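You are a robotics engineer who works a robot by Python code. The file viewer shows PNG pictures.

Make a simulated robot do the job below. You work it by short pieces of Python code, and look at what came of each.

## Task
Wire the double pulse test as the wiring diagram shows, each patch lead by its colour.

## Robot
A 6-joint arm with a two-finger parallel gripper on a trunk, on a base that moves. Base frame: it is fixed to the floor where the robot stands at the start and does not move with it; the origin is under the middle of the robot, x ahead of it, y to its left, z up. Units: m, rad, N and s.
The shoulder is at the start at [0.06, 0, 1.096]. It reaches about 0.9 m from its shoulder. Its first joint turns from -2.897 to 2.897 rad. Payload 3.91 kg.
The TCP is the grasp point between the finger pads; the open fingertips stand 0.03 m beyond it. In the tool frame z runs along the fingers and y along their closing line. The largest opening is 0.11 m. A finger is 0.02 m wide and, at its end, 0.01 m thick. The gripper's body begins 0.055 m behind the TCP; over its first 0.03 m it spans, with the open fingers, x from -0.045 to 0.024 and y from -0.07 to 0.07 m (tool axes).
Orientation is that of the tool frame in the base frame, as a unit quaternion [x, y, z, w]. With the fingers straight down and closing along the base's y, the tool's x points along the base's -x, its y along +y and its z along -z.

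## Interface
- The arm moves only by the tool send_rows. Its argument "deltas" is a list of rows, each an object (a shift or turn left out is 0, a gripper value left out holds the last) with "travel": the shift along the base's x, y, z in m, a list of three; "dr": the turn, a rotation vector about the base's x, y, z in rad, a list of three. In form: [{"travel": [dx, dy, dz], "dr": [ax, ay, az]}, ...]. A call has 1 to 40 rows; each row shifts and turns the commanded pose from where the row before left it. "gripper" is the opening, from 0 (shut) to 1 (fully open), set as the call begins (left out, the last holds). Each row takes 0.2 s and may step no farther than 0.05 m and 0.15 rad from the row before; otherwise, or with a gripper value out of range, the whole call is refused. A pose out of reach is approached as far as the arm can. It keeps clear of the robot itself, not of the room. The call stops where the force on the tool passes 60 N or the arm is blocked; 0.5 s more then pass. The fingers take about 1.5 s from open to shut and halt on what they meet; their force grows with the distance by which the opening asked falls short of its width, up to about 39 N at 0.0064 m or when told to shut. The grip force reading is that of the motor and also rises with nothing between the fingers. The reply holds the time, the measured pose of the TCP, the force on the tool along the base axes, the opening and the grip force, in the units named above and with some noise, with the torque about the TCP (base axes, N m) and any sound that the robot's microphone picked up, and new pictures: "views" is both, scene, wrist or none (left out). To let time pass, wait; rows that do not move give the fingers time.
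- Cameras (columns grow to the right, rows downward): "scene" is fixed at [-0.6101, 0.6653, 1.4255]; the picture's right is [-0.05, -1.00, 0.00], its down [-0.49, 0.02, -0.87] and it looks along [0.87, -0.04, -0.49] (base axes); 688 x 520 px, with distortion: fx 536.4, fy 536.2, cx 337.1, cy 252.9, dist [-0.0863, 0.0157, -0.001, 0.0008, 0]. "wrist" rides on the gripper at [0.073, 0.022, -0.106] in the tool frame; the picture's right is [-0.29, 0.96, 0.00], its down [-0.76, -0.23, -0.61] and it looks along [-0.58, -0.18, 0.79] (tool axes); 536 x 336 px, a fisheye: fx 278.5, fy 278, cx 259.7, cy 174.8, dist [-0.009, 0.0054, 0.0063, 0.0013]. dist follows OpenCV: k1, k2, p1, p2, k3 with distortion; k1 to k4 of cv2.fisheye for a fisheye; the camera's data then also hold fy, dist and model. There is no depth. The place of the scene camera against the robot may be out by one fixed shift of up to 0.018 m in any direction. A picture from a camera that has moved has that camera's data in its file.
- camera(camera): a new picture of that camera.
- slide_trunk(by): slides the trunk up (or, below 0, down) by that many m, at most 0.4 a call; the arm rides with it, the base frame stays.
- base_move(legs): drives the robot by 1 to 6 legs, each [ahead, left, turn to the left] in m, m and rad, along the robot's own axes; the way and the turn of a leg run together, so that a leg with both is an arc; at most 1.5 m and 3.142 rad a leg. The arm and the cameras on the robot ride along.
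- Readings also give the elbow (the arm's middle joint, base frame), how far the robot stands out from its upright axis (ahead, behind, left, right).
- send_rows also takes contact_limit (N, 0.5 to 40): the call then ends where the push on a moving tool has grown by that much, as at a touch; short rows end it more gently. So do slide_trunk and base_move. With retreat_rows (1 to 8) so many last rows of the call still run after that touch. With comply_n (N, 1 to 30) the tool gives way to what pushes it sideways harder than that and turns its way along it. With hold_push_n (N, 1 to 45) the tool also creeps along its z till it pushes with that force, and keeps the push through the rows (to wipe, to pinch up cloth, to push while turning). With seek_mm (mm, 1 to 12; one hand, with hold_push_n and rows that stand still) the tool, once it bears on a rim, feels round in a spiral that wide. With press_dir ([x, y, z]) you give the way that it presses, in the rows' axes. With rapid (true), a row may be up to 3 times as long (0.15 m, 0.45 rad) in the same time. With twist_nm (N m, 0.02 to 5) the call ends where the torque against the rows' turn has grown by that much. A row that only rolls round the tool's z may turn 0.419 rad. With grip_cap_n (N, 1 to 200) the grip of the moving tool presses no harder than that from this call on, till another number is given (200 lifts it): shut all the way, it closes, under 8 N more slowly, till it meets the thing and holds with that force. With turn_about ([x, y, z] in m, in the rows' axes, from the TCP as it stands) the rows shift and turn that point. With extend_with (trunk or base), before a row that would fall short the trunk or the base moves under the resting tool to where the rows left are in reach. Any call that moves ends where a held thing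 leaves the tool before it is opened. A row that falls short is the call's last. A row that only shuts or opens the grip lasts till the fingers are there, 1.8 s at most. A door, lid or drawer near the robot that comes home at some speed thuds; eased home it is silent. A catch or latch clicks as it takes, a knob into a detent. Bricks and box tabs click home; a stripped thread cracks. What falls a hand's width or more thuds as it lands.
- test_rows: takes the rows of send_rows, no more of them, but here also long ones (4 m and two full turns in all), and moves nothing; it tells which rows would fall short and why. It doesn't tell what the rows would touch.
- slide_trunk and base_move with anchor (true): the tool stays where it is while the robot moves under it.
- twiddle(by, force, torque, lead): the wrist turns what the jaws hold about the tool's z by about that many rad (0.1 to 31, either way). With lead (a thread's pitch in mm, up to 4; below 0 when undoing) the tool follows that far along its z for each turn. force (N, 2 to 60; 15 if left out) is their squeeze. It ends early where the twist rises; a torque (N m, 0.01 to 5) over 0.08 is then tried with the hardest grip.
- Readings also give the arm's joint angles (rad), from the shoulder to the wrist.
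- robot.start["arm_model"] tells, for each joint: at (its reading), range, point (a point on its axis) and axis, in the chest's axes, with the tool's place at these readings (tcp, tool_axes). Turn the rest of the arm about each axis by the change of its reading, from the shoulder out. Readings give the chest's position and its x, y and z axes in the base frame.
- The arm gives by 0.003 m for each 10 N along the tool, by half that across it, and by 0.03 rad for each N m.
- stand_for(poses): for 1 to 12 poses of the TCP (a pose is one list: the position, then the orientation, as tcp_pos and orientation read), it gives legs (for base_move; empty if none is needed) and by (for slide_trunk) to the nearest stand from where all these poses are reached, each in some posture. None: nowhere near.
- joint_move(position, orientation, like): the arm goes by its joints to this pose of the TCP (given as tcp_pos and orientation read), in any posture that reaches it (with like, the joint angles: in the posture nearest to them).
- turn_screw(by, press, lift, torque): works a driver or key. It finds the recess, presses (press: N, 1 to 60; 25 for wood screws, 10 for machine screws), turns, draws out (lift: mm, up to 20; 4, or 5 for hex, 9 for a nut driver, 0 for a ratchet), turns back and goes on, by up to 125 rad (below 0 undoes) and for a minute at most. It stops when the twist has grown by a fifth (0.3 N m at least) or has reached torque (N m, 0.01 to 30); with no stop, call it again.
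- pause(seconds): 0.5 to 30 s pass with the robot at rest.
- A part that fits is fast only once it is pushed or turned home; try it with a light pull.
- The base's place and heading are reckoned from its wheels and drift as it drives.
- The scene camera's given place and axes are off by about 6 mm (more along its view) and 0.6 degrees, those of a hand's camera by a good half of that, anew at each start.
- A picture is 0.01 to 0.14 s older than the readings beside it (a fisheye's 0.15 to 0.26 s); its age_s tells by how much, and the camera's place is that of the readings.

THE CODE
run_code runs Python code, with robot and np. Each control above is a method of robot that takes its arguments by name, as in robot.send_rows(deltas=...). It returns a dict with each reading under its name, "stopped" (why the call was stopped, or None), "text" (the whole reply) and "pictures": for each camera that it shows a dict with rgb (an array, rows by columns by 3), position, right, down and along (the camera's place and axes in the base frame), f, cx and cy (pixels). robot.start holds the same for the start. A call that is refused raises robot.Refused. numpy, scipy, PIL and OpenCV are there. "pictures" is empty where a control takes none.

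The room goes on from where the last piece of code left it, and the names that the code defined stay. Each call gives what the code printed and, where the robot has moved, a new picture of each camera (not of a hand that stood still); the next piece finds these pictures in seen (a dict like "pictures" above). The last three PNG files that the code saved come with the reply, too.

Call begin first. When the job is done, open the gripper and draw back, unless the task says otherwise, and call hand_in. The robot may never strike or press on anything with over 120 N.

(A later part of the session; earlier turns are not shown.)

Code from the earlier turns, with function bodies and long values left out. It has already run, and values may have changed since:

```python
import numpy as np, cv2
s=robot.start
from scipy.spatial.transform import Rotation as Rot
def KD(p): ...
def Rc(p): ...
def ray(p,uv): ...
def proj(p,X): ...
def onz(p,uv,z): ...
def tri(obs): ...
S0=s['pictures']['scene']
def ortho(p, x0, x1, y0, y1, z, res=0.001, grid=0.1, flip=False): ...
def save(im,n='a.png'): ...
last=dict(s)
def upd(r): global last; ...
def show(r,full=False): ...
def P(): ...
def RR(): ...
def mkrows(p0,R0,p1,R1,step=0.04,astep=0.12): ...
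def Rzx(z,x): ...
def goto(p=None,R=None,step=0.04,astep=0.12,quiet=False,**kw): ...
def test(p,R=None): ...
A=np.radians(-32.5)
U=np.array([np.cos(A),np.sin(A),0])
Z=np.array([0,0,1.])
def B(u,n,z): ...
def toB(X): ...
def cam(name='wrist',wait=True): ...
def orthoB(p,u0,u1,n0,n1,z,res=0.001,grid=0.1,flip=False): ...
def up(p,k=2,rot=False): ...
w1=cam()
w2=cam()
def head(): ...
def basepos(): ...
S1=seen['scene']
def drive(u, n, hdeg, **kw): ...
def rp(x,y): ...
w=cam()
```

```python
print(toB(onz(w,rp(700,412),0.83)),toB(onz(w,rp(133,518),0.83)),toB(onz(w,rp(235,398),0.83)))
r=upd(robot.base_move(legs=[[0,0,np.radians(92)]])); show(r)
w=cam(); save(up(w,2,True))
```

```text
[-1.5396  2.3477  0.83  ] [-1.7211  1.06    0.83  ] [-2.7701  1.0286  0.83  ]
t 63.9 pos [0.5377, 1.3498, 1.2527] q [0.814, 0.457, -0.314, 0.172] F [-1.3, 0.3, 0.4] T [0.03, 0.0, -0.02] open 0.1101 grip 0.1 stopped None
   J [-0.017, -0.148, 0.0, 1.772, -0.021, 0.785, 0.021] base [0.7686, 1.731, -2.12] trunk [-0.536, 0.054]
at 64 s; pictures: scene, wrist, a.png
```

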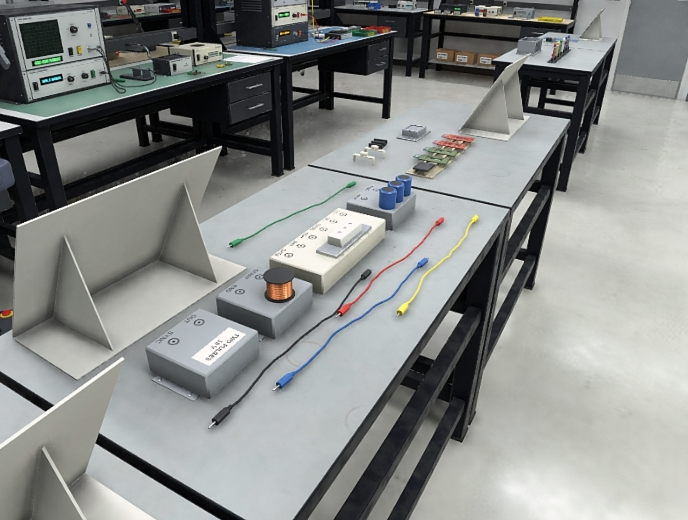

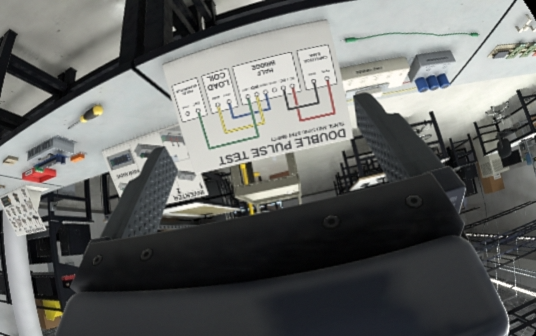

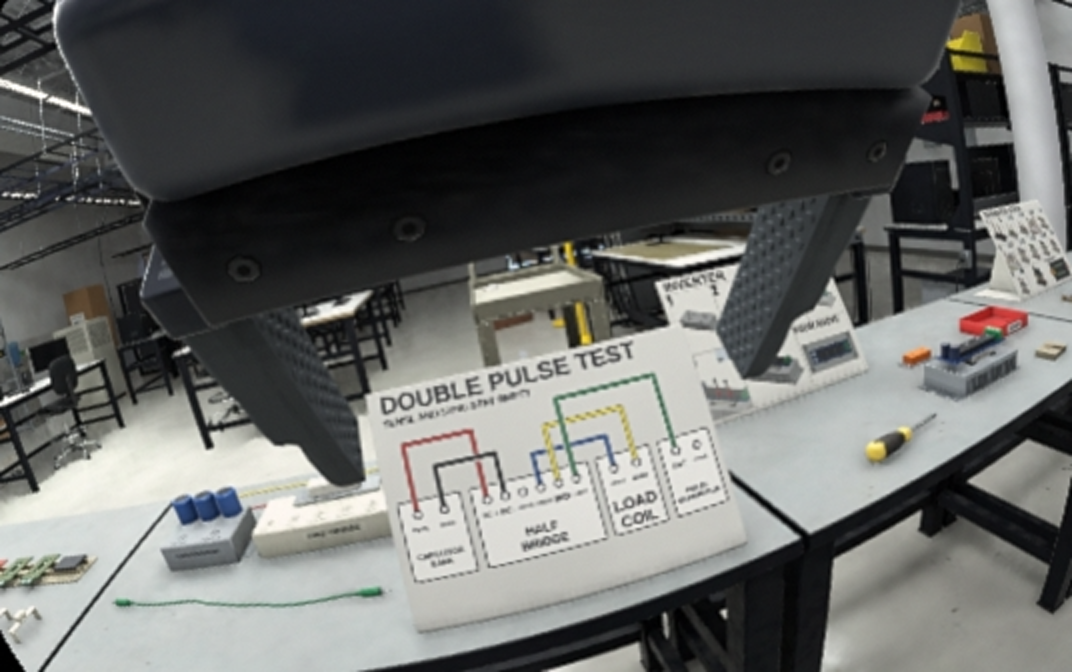

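```python
print('board bottom',toB(onz(w,rp(418,630),0.83)),toB(onz(w,rp(747,543),0.83)),'cam',toB(w['position']),'tcp',toB(P()))
print('edge',toB(onz(w,rp(800,538),0.83)),toB(onz(w,rp(345,670),0.83)))
print('green',toB(onz(w,rp(122,603),0.836)),toB(onz(w,rp(371,592),0.836)))
print('scene green',toB(onz(S0,(351,185),0.836)),toB(onz(S0,(235,243),0.836)))
f,l=head()
goto(P()+0.22*f-0.2*Z,RR())
w=cam(); save(up(w,3,True))
```

```text
board bottom [-0.1086  1.0075  0.83  ] [-0.536   1.0247  0.83  ] cam [-0.2523  1.5522  1.2816] tcp [-0.2722  1.4273  1.2527]
edge [-0.5977  1.0576  0.83  ] [-0.0173  1.0604  0.83  ]
green [0.4295 0.862  0.836 ] [-0.0418  0.9137  0.836 ]
scene green [0.4224 0.9286 0.836 ] [-0.0307  0.9919  0.836 ]
t 67.0 pos [0.4239, 1.1624, 1.051] q [0.814, 0.457, -0.314, 0.172] F [0.2, 0.0, -0.1] T [-0.03, -0.02, 0.01] open 0.1101 grip 0.0 stopped None
   J [-0.014, 0.653, 0.0, 1.463, -0.042, 0.293, 0.044] base [0.7686, 1.731, -2.12] trunk [-0.536, 0.054]
   >> joints allow a turn about the tool's z of: [2.967, -2.967]
at 68 s; pictures: scene, wrist, a.png
```

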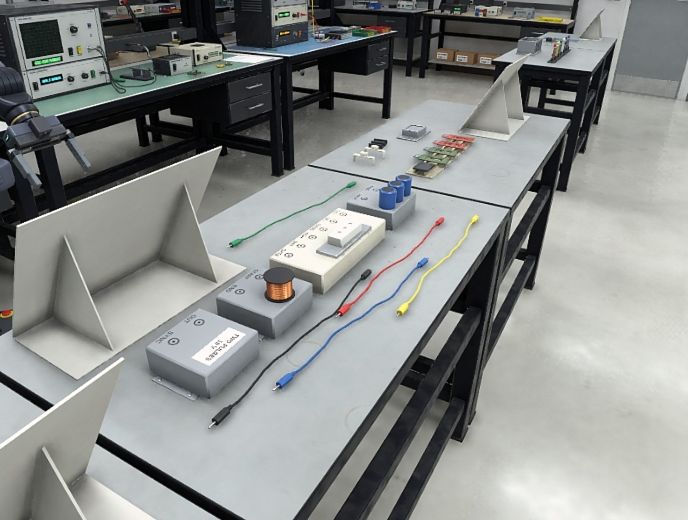

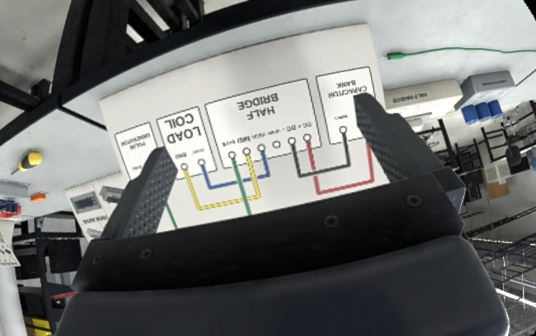

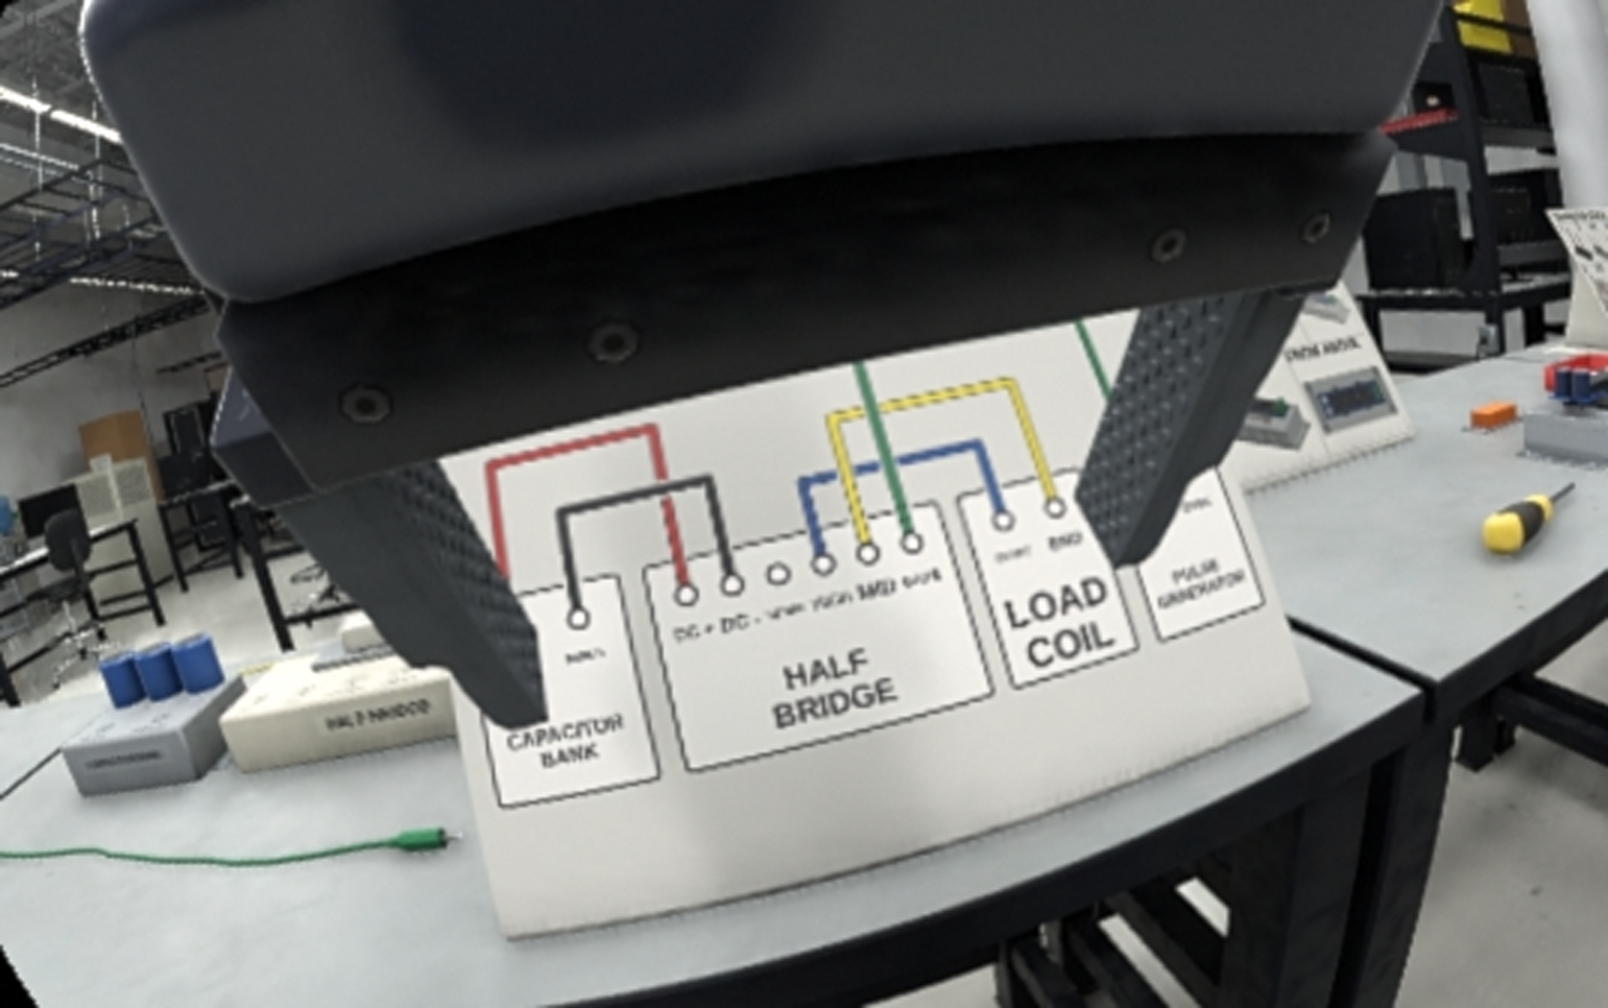

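```python
p0=P().copy(); R0=RR()
goto(p0+0.13*Z+0.08*f+0.08*U,R0,quiet=True)
w=cam(); save(up(w,3,True)[350:],'a.png')
goto(p0+0.11*Z+0.08*f-0.13*U,R0,quiet=True)
w=cam(); save(up(w,3,True)[350:],'b.png')
```

```text
at 72 s; pictures: scene, wrist, a.png, b.png
```

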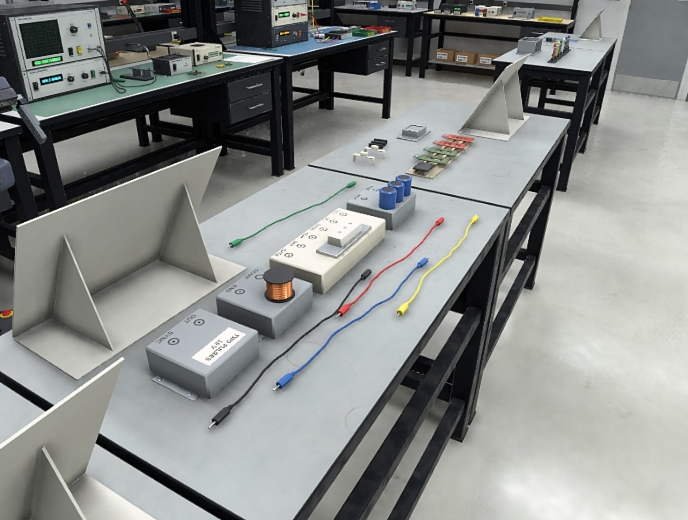

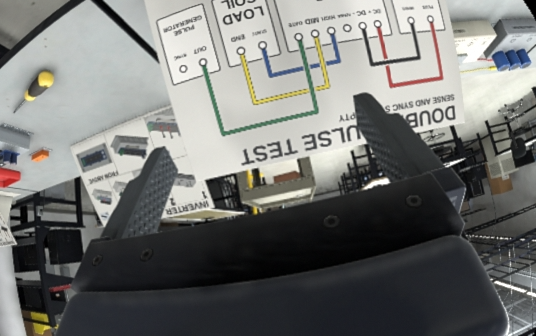

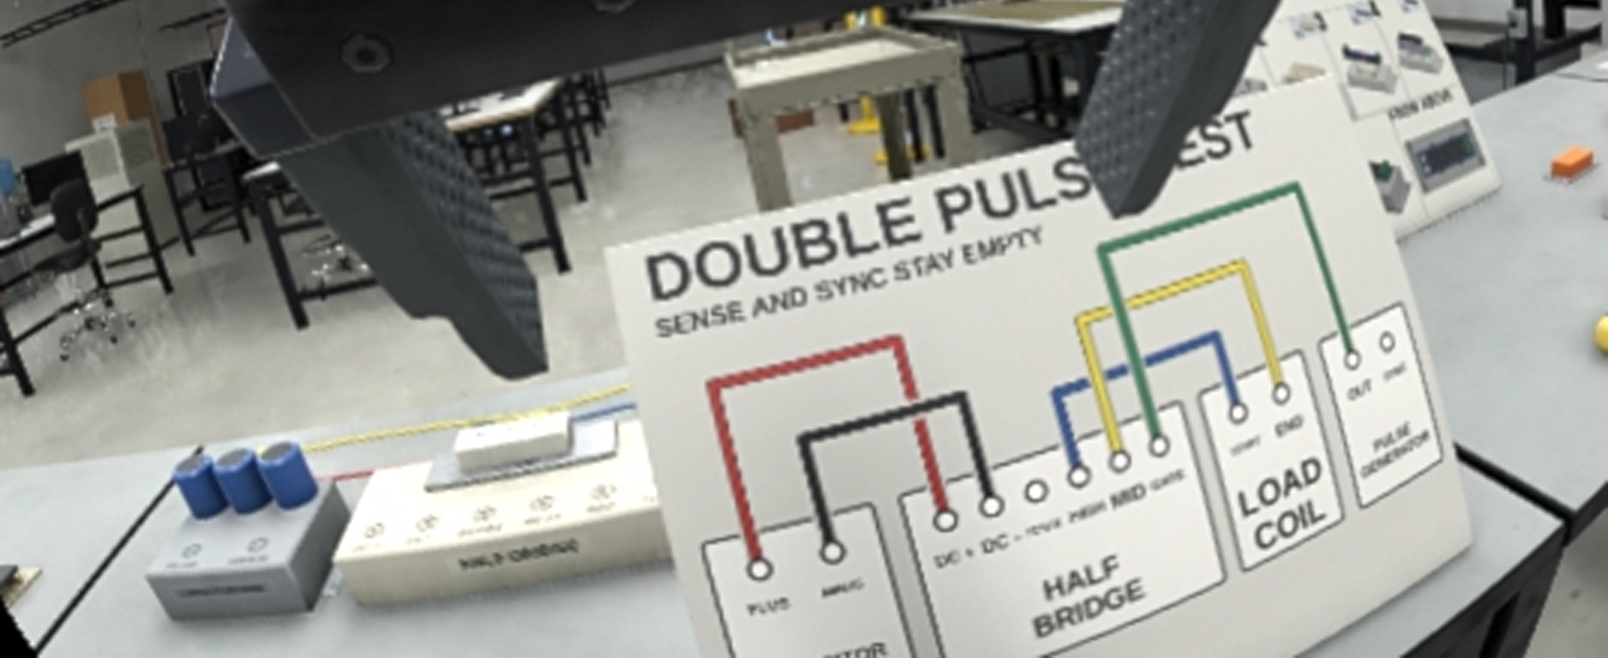

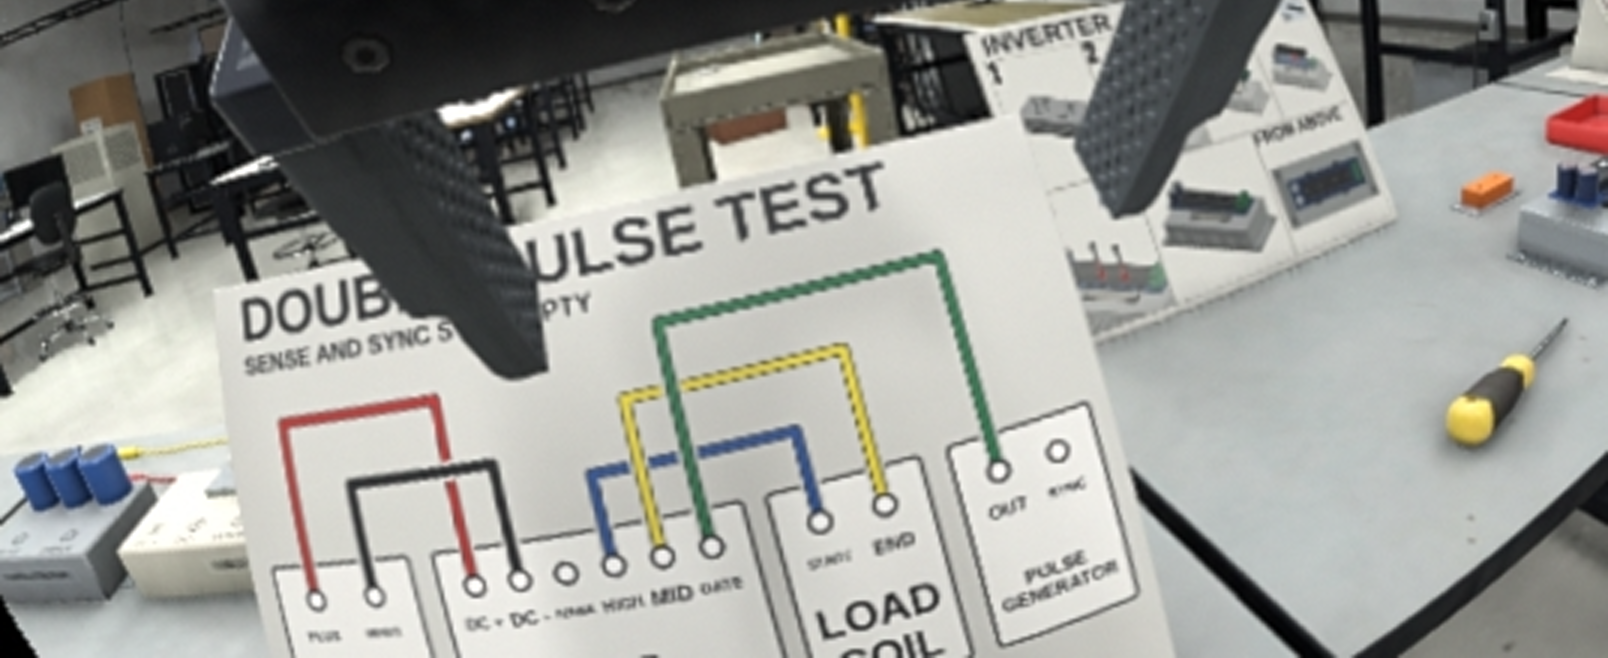

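```python
h2=lambda x,y:((x-0.5)/2,(y-0.5)/2)
o1={'DC+':(524,330),'DC-':(599,311),'SENSE':(677,292),'GATE':(882,241),'START':(996,214),'END':(1051,201),'MINUS':(361,374)}
o2={'SENSE':(362,372),'HIGH':(426,356),'MID':(497,338),'GATE':(573,319),'END':(831,256),'OUT':(968,225),'SYNC':(1029,212),'MINUS':(158,425),'PLUS':(112,437)}
os_={'SYNC':(346,682),'OUT':(397,644),'END':(479,583),'START':(518,553),'GATE':(577,510),'MID':(601,491),'HIGH':(624,474),'SENSE':(646,458),'DC-':(666,442),'DC+':(686,428),'MINUS':(727,397)}
for k in ['PLUS','MINUS','DC+','DC-','SENSE','HIGH','MID','GATE','START','END','OUT','SYNC']:
    ob=[(p,h2(*o[k])) for p,o in ((w1,o1),(w2,o2)) if k in o]
    a=toB(tri(ob)[0]) if len(ob)>1 else None
    if k in os_: ob.append((S0,h2(*os_[k])))
    print(k,a,toB(tri(ob)[0]) if len(ob)>1 else toB(onz(*ob[0],0.88)))
print('coil top',toB(tri([(w2,h2(805,181)),(S0,h2(559,549))])[0]))
print('cap top',toB(tri([(w2,h2(89,394)),(S0,h2(775,381))])[0]),toB(tri([(w1,h2(181,361)),(S0,h2(806,356))])[0]))
print('module',toB(tri([(w1,h2(667,207)),(S0,h2(701,447))])[0]))
print('board base',[toB(onz(S0,h2(*q),0.833)) for q in [(155,757),(493,535),(25,677)]])
b0=onz(S0,h2(25,677),0.833)
d=ray(S0,h2(34,450)); t=(b0@U-S0['position']@U)/(d@U); tp=S0['position']+t*d; print('top',toB(tp), toB(onz(S0,h2(443,293),tp[2])))
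for nm,q in {'blk':[(441,832),(733,548)],'red':[(689,619),(880,443)],'blue':[(571,760),(846,523)],'yel':[(806,617),(950,437)]}.items():
    print(nm,[toB(onz(S0,h2(*x),0.836)) for x in q])
```

```text
PLUS None [0.3222 0.7982 0.88  ]
MINUS [0.2423 0.7932 0.8863] [0.2403 0.7929 0.889 ]
DC+ None [0.1308 0.7907 0.891 ]
DC- None [0.0858 0.7912 0.891 ]
SENSE [0.0396 0.7904 0.8876] [0.0391 0.7902 0.8905]
HIGH None [-0.008   0.7894  0.893 ]
MID None [-0.053   0.7893  0.893 ]
GATE [-0.0976  0.7889  0.8878] [-0.0973  0.7891  0.8905]
START None [-0.1958  0.7892  0.8919]
END [-0.2586  0.7881  0.8866] [-0.2559  0.7874  0.8915]
OUT None [-0.3646  0.7872  0.8935]
SYNC None [-0.4241  0.7868  0.8943]
coil top [-0.2232  0.7188  0.9325]
cap top [0.2188 0.7208 0.9351] [0.3195 0.7222 0.9325]
module [0.0414 0.7224 0.9208]
board base [array([-0.5239,  0.9212,  0.833 ]), array([-0.1022,  0.9023,  0.833 ]), array([-0.5188,  1.1158,  0.833 ])]
top [-0.5188  0.9661  1.0981] [-0.0995  0.9402  1.0981]
blk [array([-0.4674,  0.664 ,  0.836 ]), array([-0.001 ,  0.6618,  0.836 ])]
red [array([-0.1376,  0.6387,  0.836 ]), array([0.3198, 0.6165, 0.836 ])]
blue [array([-0.3548,  0.6251,  0.836 ]), array([0.108 , 0.5778, 0.836 ])]
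yel [array([-0.0793,  0.5433,  0.836 ]), array([0.3821, 0.5443, 0.836 ])]
at 72 s; pictures: none, as the robot has not moved
```

```python
# bench frame helpers. X_odo = O + M.T @ X_b
def Mof(a): return np.array([[np.cos(a),np.sin(a),0],[-np.sin(a),np.cos(a),0],[0,0,1.]])
M0=Mof(np.radians(-32.5))
FR={'a':np.radians(-32.5),'O':np.zeros(3)}
def tb(X): return Mof(FR['a'])@(np.array(X,float)-FR['O'])
def P(): return tb(last['tcp_pos'])
def RR(): return Mof(FR['a'])@Rot.from_quat(last['orientation']).as_matrix()
def F(): return Mof(FR['a'])@np.array(last['contact_force'])
def odo_rows(rows):
    M=Mof(FR['a']); return [{'travel':(M.T@np.array(r.get('travel',[0,0,0]),float)).tolist(),'dr':(M.T@np.array(r.get('dr',[0,0,0]),float)).tolist()} for r in rows]
def odo_pose(p,R):
    M=Mof(FR['a']); return (FR['O']+M.T@np.array(p)).tolist(),Rot.from_matrix(M.T@R).as_quat().tolist()
def camB(p):
    q=dict(p)
    if p['model']=='fisheye':
        M=Mof(FR['a']); q['position']=tb(p['position']); q['tcp']=P(); q['Rt']=RR()
    else: M=M0; q['position']=M0@p['position']
    for k in ('right','down','along'): q[k]=M@np.array(p[k])
    return q
def cam(name='wrist',wait=True):
    if wait: upd(robot.pause(seconds=0.5))
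    return camB(robot.camera(camera=name)['pictures'][name])
def baseB():
    b=last['robot x, y, heading']; return tb([b[0],b[1],0]),b[2]-FR['a']
def show(r,full=False):
    if full: print(r['text']); return
    R=RR()
    print('t',r.get('time_s'),'p',P(),'z',R[:,2].round(3),'x',R[:,0].round(3),'F',F().round(1),'T',r['torque'],'open',r['opening'],'grip',r['grip_force'],'stop',r['stopped'])
    print('   J',r['joint angles'],'base',baseB()[0][:2],round(np.degrees(baseB()[1]),1),'trunk',r['trunk travel left (down, up)'])
    known=('time_s','tcp_pos','orientation','contact_force','torque','opening','grip_force','joint angles','elbow','trunk travel','robot x','stands out','chest ','joints allow')
    for l in r['text'].split('\n'):
        if not l.startswith(known): print('   >>',l)
def send(rows,quiet=False,**kw):
    rows=odo_rows(rows)
    if 'press_dir' in kw: kw['press_dir']=(Mof(FR['a']).T@np.array(kw['press_dir'],float)).tolist()
    if 'turn_about' in kw: kw['turn_about']=(Mof(FR['a']).T@np.array(kw['turn_about'],float)).tolist()
    while rows:
        r=upd(robot.send_rows(deltas=rows[:40],**kw)); rows=rows[40:]
        if r['stopped']: break
    if not quiet or r['stopped']: show(r)
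    return r
def goto(p=None,R=None,step=0.04,astep=0.12,quiet=False,**kw):
    p=P() if p is None else np.array(p,float); R=RR() if R is None else R
    return send(mkrows(P(),RR(),p,R,step,astep),quiet,**kw)
def test(*poses):
    rows=[];p0,R0=P(),RR()
    for p,R in poses: rows+=mkrows(p0,R0,np.array(p,float),R,0.15,0.4); p0,R0=np.array(p,float),R
    r=robot.test_rows(deltas=odo_rows(rows)); print(r['text']); return r
def drive(u,n,hdeg=None,**kw):
    b,h=baseB(); f=np.array([np.cos(h),np.sin(h),0]);l=np.array([-np.sin(h),np.cos(h),0])
    d=np.array([u,n,0])-b; k=int(np.ceil(np.linalg.norm(d)/1.4)); legs=[]
    if np.linalg.norm(d)>0.004: legs=[[float(d@f/k),float(d@l/k),0.] for _ in range(k)]
    if hdeg is not None:
        dh=(np.radians(hdeg)-h+np.pi)%(2*np.pi)-np.pi
        if abs(dh)>0.01: legs.append([0,0,float(dh)])
    r=upd(robot.base_move(legs=legs,**kw)); show(r); return r
def fixframe(meas,true):
    # rigid 2D correction so that points measured in the present frame land on true
    meas=np.array(meas)[:,:2];true=np.array(true)[:,:2]
    a=meas-meas.mean(0);b=true-true.mean(0)
    th=np.arctan2((a[:,0]*b[:,1]-a[:,1]*b[:,0]).sum(),(a*b).sum())
    mo=FR['O']+Mof(FR['a']).T@np.r_[meas.mean(0),0]
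    FR['a']-=th; FR['O']=mo-Mof(FR['a']).T@np.r_[true.mean(0),0]
    print('frame turned',np.degrees(th),'shift',true.mean(0)-meas.mean(0))
U=np.array([1.,0,0]);N=np.array([0,1.,0])
SB=camB(S0)
fixframe([[0.4295,0.862],[-0.0418,0.9137],[-0.536,1.0247]],[[0.4224,0.9286],[-0.0307,0.9919],[-0.5188,1.1158]])
show(last)
Rd=Rzx(-Z,N)
goto([P()[0],1.35,1.2],Rd)
drive(0.2,1.62,-90)
w=cam(); save(up(w,2,True))
```

```text
frame turned -1.6672117229472676 shift [0.0071 0.0786]
t 71.7 p [-0.3853  1.2161  1.1609] z [-0.013 -0.67  -0.742] x [ 0.005  0.742 -0.671] F [-0.2  0.5  0.4] T [0.02, -0.03, 0.0] open 0.1101 grip 0.0 stop None
   J [0.223, 0.761, 0.0, 0.916, 0.216, 0.754, -0.333] base [-0.2473  1.9579] -90.6 trunk [-0.536, 0.054]
   >> mean force: [0.0, 0.05, 0.0]
t 74.3 p [-0.3854  1.3501  1.1994] z [ 0.003  0.005 -1.   ] x [0.003 1.    0.005] F [ 0.5  0.7 -0.1] T [-0.01, -0.03, -0.01] open 0.1101 grip 0.0 stop None
   J [0.227, 0.759, 0.0, 0.649, 0.0, 1.738, -0.241] base [-0.2473  1.9579] -90.6 trunk [-0.536, 0.054]
t 77.7 p [0.0735 1.0166 1.2006] z [ 0.003  0.005 -1.   ] x [-0.019  1.     0.005] F [-0.1  0.8  0.1] T [0.0, 0.03, -0.01] open 0.1101 grip 0.1 stop None
   J [0.227, 0.759, 0.0, 0.649, 0.0, 1.738, -0.239] base [0.1944 1.6299] -89.6 trunk [-0.536, 0.054]
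at 78 s; pictures: scene, wrist, a.png
```

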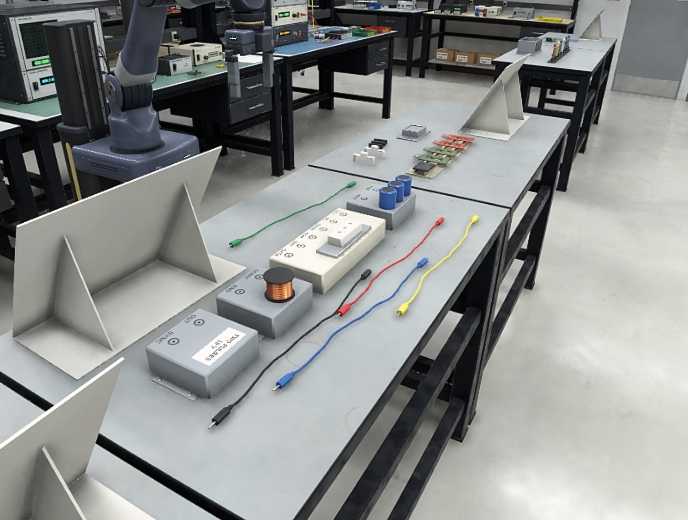

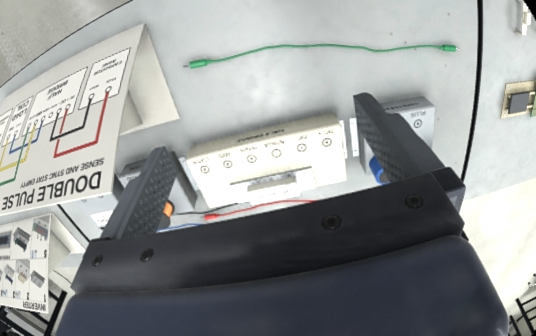

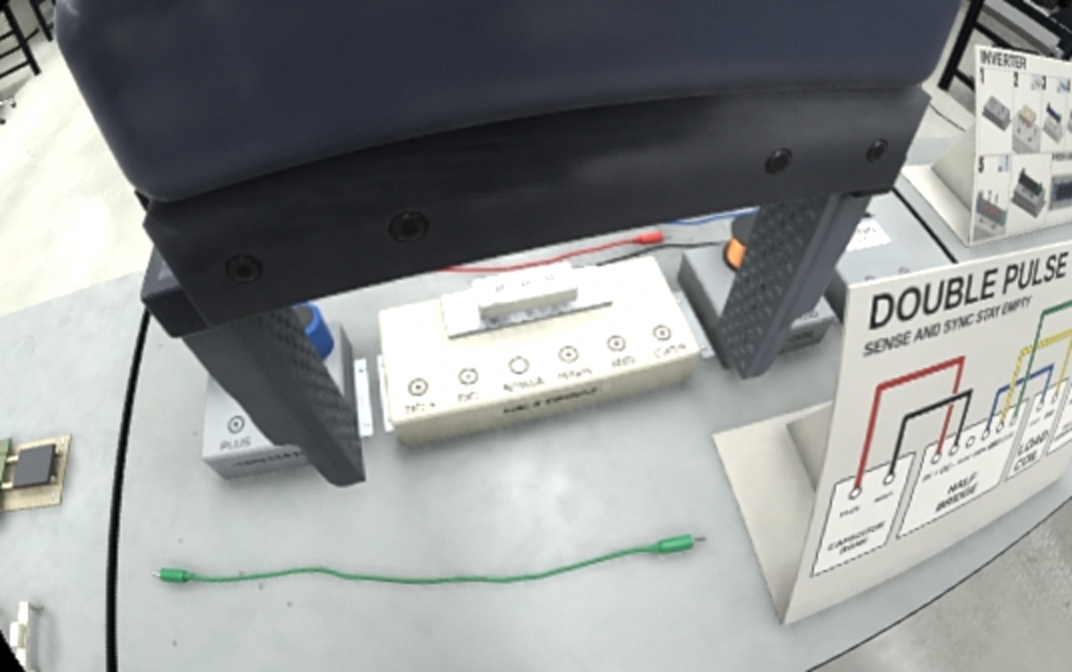

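```python
def rp(x,y,k=2): return (535-(x-(k-1)/2)/k,335-(y-(k-1)/2)/k)
SU={'PLUS':0.312,'MINUS':0.242,'DC+':0.131,'DC-':0.085,'SENSE':0.039,'HIGH':-0.007,'MID':-0.052,'GATE':-0.098,'START':-0.196,'END':-0.258,'OUT':-0.365,'SYNC':-0.425}
SK={k:np.array([u,0.79,0.887]) for k,u in SU.items()}
o={'PLUS':(236,424),'DC+':(418,386),'DC-':(468,376),'SENSE':(518,365),'HIGH':(568,354),'MID':(616,343),'GATE':(662,333)}
m=[onz(w,rp(*v),0.887) for v in o.values()]; print(np.array(m))
fixframe(m,[SK[k] for k in o])
w=cam(); print(onz(w,rp(835,668),0.83),onz(w,rp(1060,512),0.83)); show(last)
```

```text
[[ 0.3197  0.8212  0.887 ]
 [ 0.1398  0.8223  0.887 ]
 [ 0.0944  0.8236  0.887 ]
 [ 0.0488  0.824   0.887 ]
 [ 0.0026  0.8247  0.887 ]
 [-0.0434  0.8251  0.887 ]
 [-0.0893  0.8263  0.887 ]]
frame turned 0.7117807337529704 shift [-0.0089 -0.0339]
[-0.1514  1.1335  0.83  ] [-0.5111  1.1296  0.83  ]
t 78.8 p [0.062  0.9829 1.2008] z [ 0.003  0.005 -1.   ] x [-0.031  0.999  0.005] F [ 1.   0.5 -0.1] T [-0.04, 0.0, -0.01] open 0.1101 grip 0.0 stop None
   J [0.227, 0.759, 0.0, 0.649, 0.0, 1.737, -0.239] base [0.1753 1.5975] -88.9 trunk [-0.536, 0.054]
   >> mean force: [-0.38, -0.11, -0.12]
at 79 s; pictures: scene, wrist
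```

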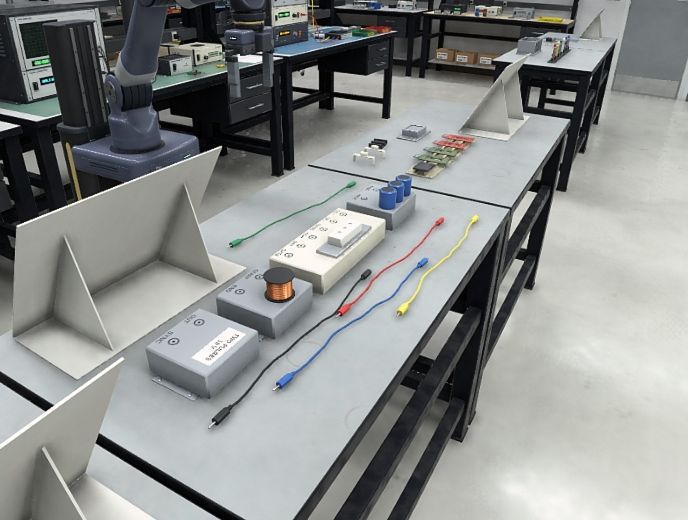

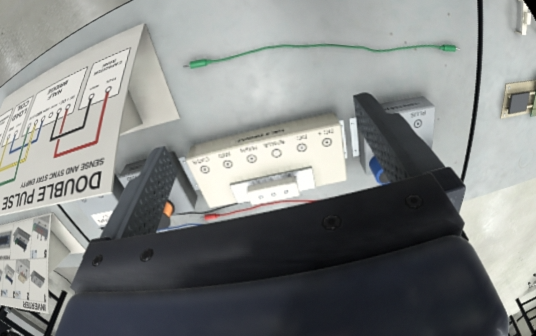

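```python
AM=s['arm_model']
def fk(q):
    # returns points (shoulder, elbow, forearm pt, wrist, tcp) and tool R in chest axes
    T=np.eye(4); pts=[]
    for i in range(7):
        ax=np.array(AM['axis'][i]);pt=np.array(AM['point'][i])
        pts.append(T[:3,:3]@pt+T[:3,3])
        if np.linalg.norm(ax)<0.5: continue
        R=Rot.from_rotvec(ax/np.linalg.norm(ax)*(q[i]-AM['at'][i])).as_matrix()
        G=np.eye(4);G[:3,:3]=R;G[:3,3]=pt-R@pt; T=T@G
    return np.array(pts),T[:3,:3]@np.array(AM['tcp'])+T[:3,3],T[:3,:3]@np.array(AM['tool_axes']).T
def chest():
    return tb(last['chest position']),Mof(FR['a'])@np.array(last['chest axes']).T
from scipy.optimize import least_squares
def ik(p,R,q0=None,ch=None):
    c,C=chest() if ch is None else ch
    q0=np.array(last['joint angles'] if q0 is None else q0,float); idx=[0,1,3,4,5,6]
    def res(x):
        q=np.zeros(7);q[idx]=x;_,t,Rt=fk(q)
        return np.r_[(c+C@t-p)*5,Rot.from_matrix(C@Rt@R.T).as_rotvec()]
    lo=np.array([AM['range'][i][0] for i in idx]);hi=np.array([AM['range'][i][1] for i in idx])
    r=least_squares(res,np.clip(q0[idx],lo+1e-3,hi-1e-3),bounds=(lo,hi)); q=np.zeros(7);q[idx]=r.x
    return q,np.linalg.norm(r.fun),c+fk(q)[0]@C.T
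c,C=chest(); print(c+C@fk(last['joint angles'])[1],P())
drive(0.2,1.48,-90)
def hvec(deg): return np.array([np.cos(np.radians(deg)),np.sin(np.radians(deg)),0])
def Rins(hdeg,th):
    # tool leans so that its z points down and along h; camera on the under side
    h=hvec(hdeg);t=np.radians(th); return Rzx(-Z*np.cos(t)+h*np.sin(t),-Z*np.sin(t)-h*np.cos(t))
def Rpick(adeg,el):
    # tool z points along a, el degrees below level; camera on the upper side
    a=hvec(adeg);t=np.radians(el); return Rzx(a*np.cos(t)-Z*np.sin(t),a*np.sin(t)+Z*np.cos(t))
goto([0.04,0.80,1.0],Rins(-90,0))
wa=cam(); save(up(wa,2,True),'a.png'); save(ortho(wa,-0.15,0.2,0.72,0.86,0.887,0.0003,0.05,True),'b.png')
```

```text
[0.0618 0.9831 1.2002] [0.062  0.9829 1.2008]
t 80.3 p [0.0795 0.8652 1.1999] z [ 0.001  0.006 -1.   ] x [-0.018  1.     0.006] F [-0.3 -0.2 -0.1] T [0.02, 0.0, -0.01] open 0.1101 grip 0.1 stop None
   J [0.227, 0.759, 0.0, 0.648, 0.002, 1.738, -0.241] base [0.2069 1.4785] -90.0 trunk [-0.536, 0.054]
t 82.5 p [0.0368 0.8005 0.9989] z [-0.003 -0.001 -1.   ] x [-0.002  1.    -0.001] F [ 0.4 -0.1 -0.6] T [0.02, 0.0, 0.01] open 0.1101 grip 0.2 stop None
   J [0.269, 1.1, 0.0, 0.63, 0.0, 1.41, -0.265] base [0.2069 1.4786] -90.0 trunk [-0.536, 0.054]
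at 83 s; pictures: scene, wrist, a.png, b.png
```

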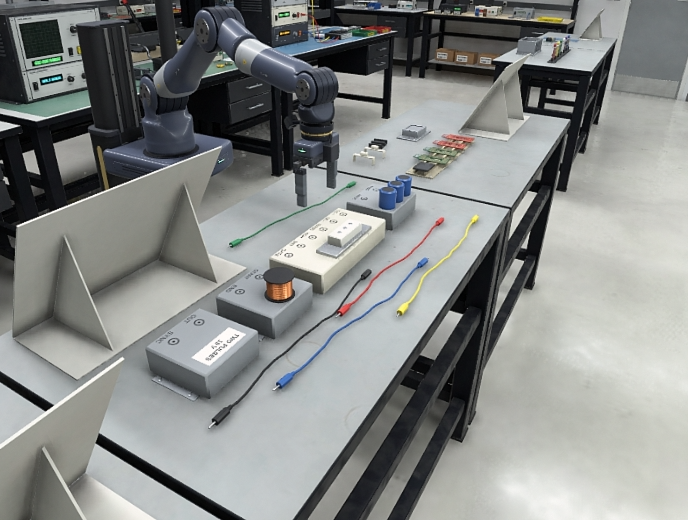

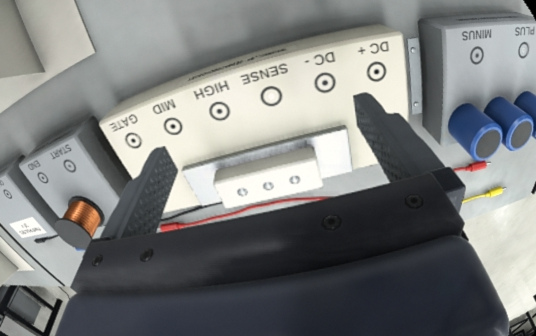

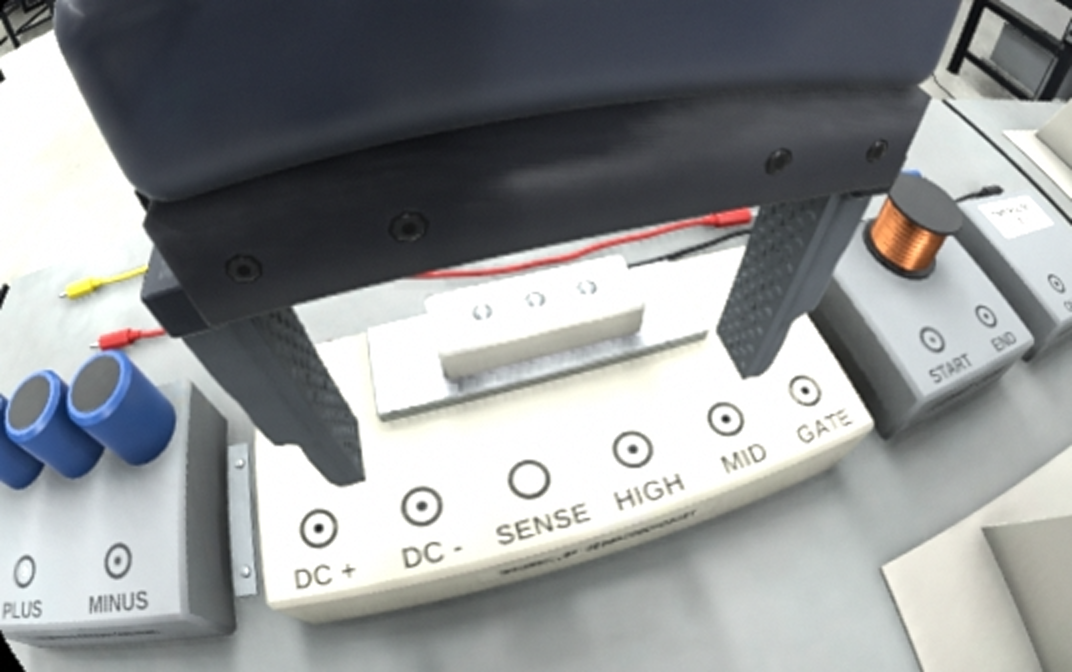

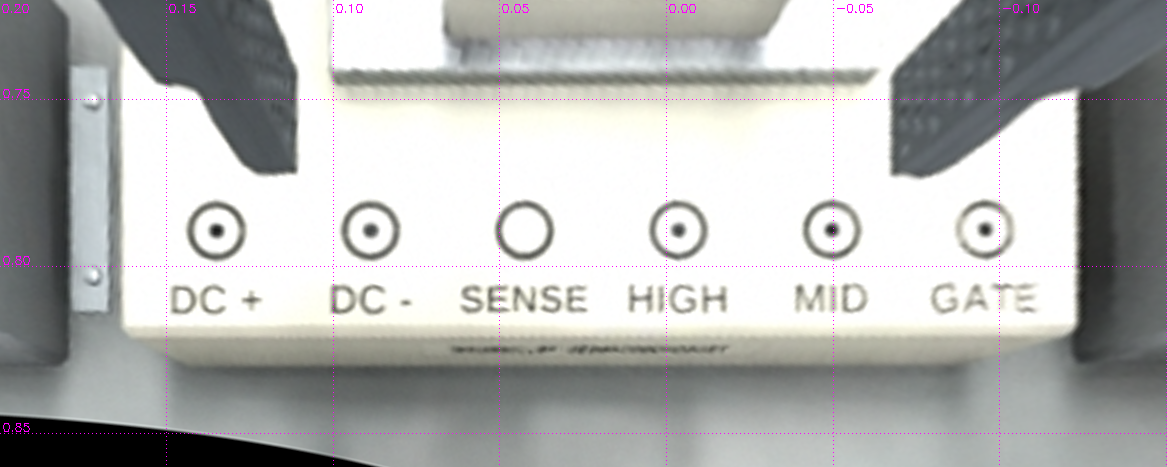

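```python
def patch(p,c,half=0.02,res=0.00025):
    n=int(round(half/res)); g=np.arange(-n,n+1)*res; X,Y=np.meshgrid(c[0]+g,c[1]+g)
    uv=proj(p,np.c_[X.ravel(),Y.ravel(),np.full(X.size,c[2])]).astype(np.float32)
    ok=(uv[:,0]>=0)&(uv[:,0]<p['rgb'].shape[1]-1)&(uv[:,1]>=0)&(uv[:,1]<p['rgb'].shape[0]-1)
    return cv2.remap(p['rgb'],uv[:,0].reshape(X.shape),uv[:,1].reshape(X.shape),cv2.INTER_CUBIC,borderMode=cv2.BORDER_REPLICATE),ok.reshape(X.shape)
def ring(p,c,search=0.008,res=0.00025):
    im,ok=patch(p,c,0.0115+search,res); g=im.astype(np.float32).mean(2)
    n=int(round(0.0115/res)); a=np.arange(-n,n+1)*res; r=np.hypot(*np.meshgrid(a,a))
    t=(-np.exp(-((r-0.008)/0.0011)**2)).astype(np.float32); m=((r>0.0042)&(r<0.0115)).astype(np.float32)
    sc=np.nan_to_num(cv2.matchTemplate(g,t,cv2.TM_CCOEFF_NORMED,mask=m),posinf=0,neginf=0)
    i,j=np.unravel_index(sc.argmax(),sc.shape)
    if min(i,j)==0 or max(i,j)==sc.shape[0]-1 or not ok[i:i+2*n+1,j:j+2*n+1].all(): return None,0
    dj=0.5*(sc[i,j-1]-sc[i,j+1])/(sc[i,j-1]-2*sc[i,j]+sc[i,j+1]); di=0.5*(sc[i-1,j]-sc[i+1,j])/(sc[i-1,j]-2*sc[i,j]+sc[i+1,j])
    h=(sc.shape[0]-1)/2
    return np.array([c[0]+(j+dj-h)*res,c[1]+(i+di-h)*res,c[2]]),float(sc[i,j])
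views=[wa]
plan=[([0.06,0.82,0.99],Rins(-90,25)),([0.1,0.81,0.97],Rins(-90,40)),([0.14,0.82,1.0],Rins(-130,30)),([0.1,0.82,1.0],Rins(-165,20)),([0.10,0.81,1.02],Rins(-130,0)),([0.16,0.81,1.02],Rins(-50,0)),([0.16,0.82,1.0],Rins(-50,25)),([0.1,0.81,1.02],Rins(-10,10)),([0.2,0.80,1.05],Rins(-90,-10))]
test(*plan)
for p_,R_ in plan:
    goto(p_,R_,quiet=True); views.append(cam())
for v in views:
    print({k:(np.round((x-SK[k])[:2]*1000,1).tolist(),round(sc,2)) for k in SK for x,sc in [ring(v,SK[k])] if sc>0.75})
```

```text
every row is in reach
{'PLUS': ([4.5, -0.3], 0.92), 'MINUS': ([3.7, -0.5], 0.96), 'DC+': ([4.0, -0.6], 0.97), 'DC-': ([3.7, -0.7], 0.97), 'SENSE': ([3.6, -0.8], 0.97), 'HIGH': ([3.4, -0.9], 0.96), 'MID': ([2.3, -1.0], 0.95), 'GATE': ([2.4, -1.0], 0.9), 'START': ([0.6, -1.2], 0.89), 'END': ([2.9, -1.3], 0.87)}
{'PLUS': ([5.0, -2.4], 0.91), 'MINUS': ([3.6, -2.3], 0.95), 'DC+': ([3.2, -2.2], 0.97), 'DC-': ([2.8, -2.3], 0.97), 'SENSE': ([2.4, -2.2], 0.96), 'HIGH': ([2.2, -2.2], 0.95), 'MID': ([1.2, -2.1], 0.9), 'GATE': ([1.1, -2.1], 0.9), 'START': ([-0.5, -2.0], 0.83), 'END': ([1.8, -2.1], 0.81)}
{'PLUS': ([3.3, -1.2], 0.94), 'MINUS': ([2.3, -1.1], 0.95), 'DC+': ([2.9, -1.0], 0.95), 'DC-': ([3.0, -0.9], 0.94), 'SENSE': ([3.2, -0.9], 0.93), 'HIGH': ([3.6, -0.8], 0.88), 'MID': ([3.4, -0.7], 0.85), 'GATE': ([4.2, -0.7], 0.84)}
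{'DC+': ([2.7, -0.7], 0.96), 'DC-': ([2.6, -0.8], 0.94), 'SENSE': ([2.6, -1.0], 0.87), 'HIGH': ([2.7, -1.0], 0.83), 'MID': ([2.0, -1.1], 0.78)}
{'DC-': ([2.8, 0.3], 0.96), 'SENSE': ([2.8, 0.2], 0.94), 'HIGH': ([2.7, 0.0], 0.88), 'MID': ([1.6, -0.2], 0.84), 'GATE': ([1.5, -0.3], 0.78)}
{'DC+': ([3.6, 1.1], 0.95), 'DC-': ([3.5, 1.1], 0.96), 'SENSE': ([3.5, 1.1], 0.94), 'HIGH': ([3.4, 1.1], 0.88), 'MID': ([2.6, 1.1], 0.87), 'GATE': ([2.6, 1.1], 0.85)}
{'MINUS': ([1.5, 1.0], 0.93), 'DC+': ([2.8, 0.7], 0.95), 'DC-': ([2.8, 0.6], 0.95), 'SENSE': ([2.9, 0.5], 0.95), 'HIGH': ([3.1, 0.4], 0.89), 'MID': ([2.3, 0.4], 0.89), 'GATE': ([2.5, 0.3], 0.9)}
{'MINUS': ([3.2, -0.7], 0.93), 'DC+': ([3.9, -0.9], 0.95), 'DC-': ([3.8, -1.0], 0.96), 'SENSE': ([3.8, -1.1], 0.96), 'HIGH': ([3.8, -1.2], 0.96)}
{'MINUS': ([2.5, 0.0], 0.9), 'DC+': ([3.6, -0.1], 0.94), 'DC-': ([3.6, -0.1], 0.94)}
{'PLUS': ([2.5, 2.2], 0.95), 'MINUS': ([2.2, 2.0], 0.94), 'DC+': ([3.1, 1.7], 0.92), 'DC-': ([3.0, 1.6], 0.9), 'SENSE': ([3.0, 1.4], 0.87), 'HIGH': ([3.0, 1.3], 0.87), 'MID': ([2.1, 1.2], 0.87), 'GATE': ([2.1, 1.1], 0.86), 'START': ([0.3, 0.7], 0.79), 'END': ([2.4, 0.5], 0.76)}
at 103 s; pictures: scene, wrist
```

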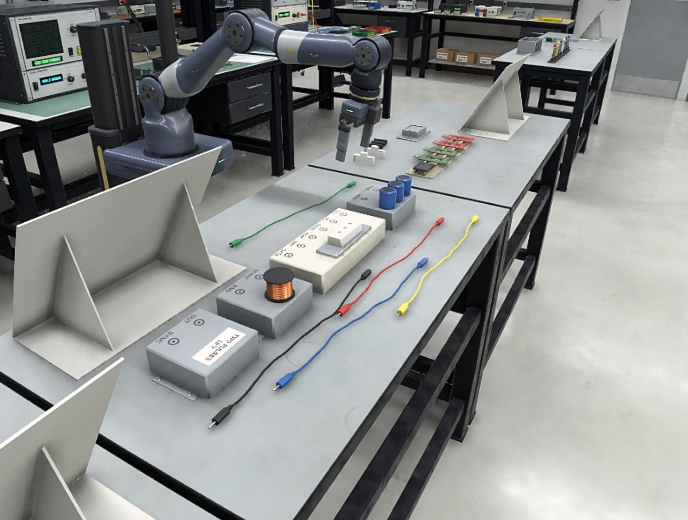

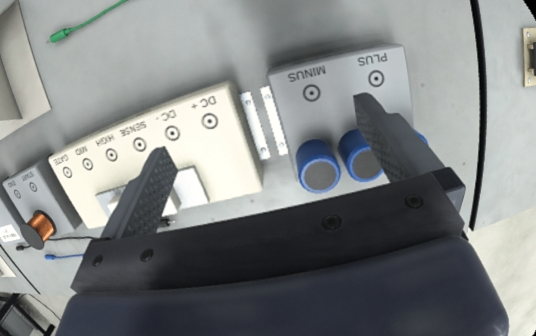

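```python
rel=[(v['Rt'].T@(v['position']-v['tcp']),Rot.from_matrix(v['Rt'].T@Rc(v)).as_rotvec()) for v in views]
print(np.mean(rel,0),np.std(rel,0))
CAMP=np.mean([r[0] for r in rel],0); CAMR=Rot.from_rotvec(np.mean([r[1] for r in rel],0)).as_matrix()
def adj(v,c6,n6=None):
    q=dict(v); R=Rc(v); pos=v['position']+R@c6[:3]; R=R@Rot.from_rotvec(c6[3:]).as_matrix()
    if n6 is not None: pos=pos+n6[:3]; R=Rot.from_rotvec(n6[3:]).as_matrix()@R
    q['position']=pos;q['right'],q['down'],q['along']=R.T; return q
obs=[]
for i,v in enumerate(views):
    for k in SK:
        x,sc=ring(v,SK[k])
        if sc>0.8: obs.append((i,k,proj(v,x)))
keys=sorted({k for _,k,_ in obs},key=lambda k:-SU[k])
def res(x):
    c6=x[:6];Xs=x[6:6+3*len(keys)].reshape(-1,3);ns=x[6+3*len(keys):].reshape(-1,6)
    vs=[adj(v,c6,ns[i]) for i,v in enumerate(views)]
    r=[(proj(vs[i],Xs[keys.index(k)])-uv)/0.15 for i,k,uv in obs]
    return np.r_[np.ravel(r),(ns/np.r_[[0.0004]*3,[0.001]*3]).ravel(),c6/np.r_[[0.003]*3,[0.006]*3]]
x0=np.r_[np.zeros(6),np.ravel([SK[k] for k in keys]),np.zeros(6*len(views))]
sol=least_squares(res,x0,x_scale=0.001)
cov=np.linalg.inv(sol.jac.T@sol.jac); sd=np.sqrt(np.diag(cov))
print('rms px',np.sqrt(np.mean(sol.fun[:2*len(obs)]**2))*0.15); print('c6',sol.x[:6],sd[:6])
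for j,k in enumerate(keys): print(k,sol.x[6+3*j:9+3*j],sd[6+3*j:9+3*j])
print(sol.x[6+3*len(keys):].reshape(-1,6)*1000)
```

```text
[[ 0.0733  0.022  -0.105 ]
 [-0.4506 -0.6071  1.7903]] [[0.0007 0.0009 0.0006]
 [0.0016 0.0016 0.0015]]
rms px 0.025170158257092873
c6 [ 0.001   0.0017 -0.0021 -0.0009  0.001  -0.0059] [0.0004 0.0005 0.0006 0.0012 0.0015 0.0014]
PLUS [0.3149 0.7916 0.8898] [0.0006 0.0004 0.0007]
MINUS [0.2447 0.791  0.8899] [0.0004 0.0003 0.0007]
DC+ [0.1348 0.7902 0.8899] [0.0003 0.0002 0.0006]
DC- [0.0888 0.7899 0.89  ] [0.0003 0.0002 0.0006]
SENSE [0.0428 0.7896 0.89  ] [0.0003 0.0003 0.0006]
HIGH [-0.0033  0.7892  0.8901] [0.0004 0.0003 0.0006]
MID [-0.0493  0.7889  0.89  ] [0.0006 0.0003 0.0007]
GATE [-0.0952  0.7886  0.8902] [0.0008 0.0004 0.0007]
START [-0.1954  0.7877  0.8901] [0.0016 0.0006 0.001 ]
END [-0.2552  0.7874  0.8903] [0.0021 0.0007 0.0011]
[[-0.3348  0.3977 -0.3204  0.7046  0.759  -0.71  ]
 [ 0.2639  0.0888 -0.7626  0.7722 -0.1498  0.9312]
 [ 0.313  -0.0142  0.724  -0.6687 -0.023   0.3096]
 [-0.1882  0.1456 -0.1084  0.2228 -0.0003 -0.1166]
 [ 0.0169 -0.0609  0.0082 -0.0721 -0.0311  0.0113]
 [-0.0341 -0.2534  0.0092 -0.3823  0.1941  1.2143]
 [ 0.1304 -0.0815  0.5062 -0.4119 -0.0516 -0.3871]
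 [-0.059   0.1858 -0.0989  0.2889 -0.2377 -0.3337]
 [-0.0242 -0.2392  0.1165 -0.3761  0.0253  0.399 ]
 [-0.0837 -0.1686 -0.0737 -0.2641 -0.1007 -0.9732]]
at 103 s; pictures: none, as the robot has not moved
```

```python
C6=sol.x[:6].copy()
SU={'PLUS':0.312,'MINUS':0.242,'DC+':0.132,'DC-':0.086,'SENSE':0.040,'HIGH':-0.006,'MID':-0.052,'GATE':-0.098,'START':-0.198,'END':-0.258,'OUT':-0.368,'SYNC':-0.428}
ZB=0.890
SK={k:np.array([u,0.79,ZB]) for k,u in SU.items()}
fixframe(sol.x[6:6+3*len(keys)].reshape(-1,3),[SK[k] for k in keys])
RELS=list(rel)
def cam(name='wrist',wait=True):
    if wait: upd(robot.pause(seconds=0.5))
    v=camB(robot.camera(camera=name)['pictures'][name])
    if name!='wrist': return v
    if wait: RELS.append((v['Rt'].T@(v['position']-v['tcp']),Rot.from_matrix(v['Rt'].T@Rc(v)).as_rotvec()))
    v['Rt']=Rc(v)@CAMR.T; v['tcp']=v['position']-v['Rt']@CAMP
    return adj(v,C6)
def crop(p,X,half=50,k=6,marks=()):
    c=np.round(proj(p,X) if len(X)==3 else X).astype(int); x0,y0=c-half
    M=np.array([[k,0,-k*x0],[0,k,-k*y0]],float)
    im=cv2.warpAffine(p['rgb'],M,(2*half*k,2*half*k),flags=cv2.INTER_CUBIC)
    for m in marks:
        q=(proj(p,m)-[x0,y0])*k; cv2.drawMarker(im,(int(round(q[0])),int(round(q[1]))),(255,0,255),cv2.MARKER_CROSS,10,1)
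    print('crop origin',x0,y0,'k',k); return im
goto([0.38,0.93,1.0],Rins(-90,0),quiet=True)
goto([0.40,0.925,0.91],Rins(-90,0),quiet=True)
g1=cam()
goto([0.40,0.94,0.90],Rins(-130,25),quiet=True)
g2=cam()
save(np.hstack([ortho(g,0.37,0.47,0.89,0.97,0.839,0.00015,0.01) for g in (g1,g2)]),'a.png')
save(up(g1,2),'b.png')
```

```text
frame turned -0.42466405679225405 shift [-0.0028  0.0006]
at 109 s; pictures: scene, wrist, a.png, b.png
```

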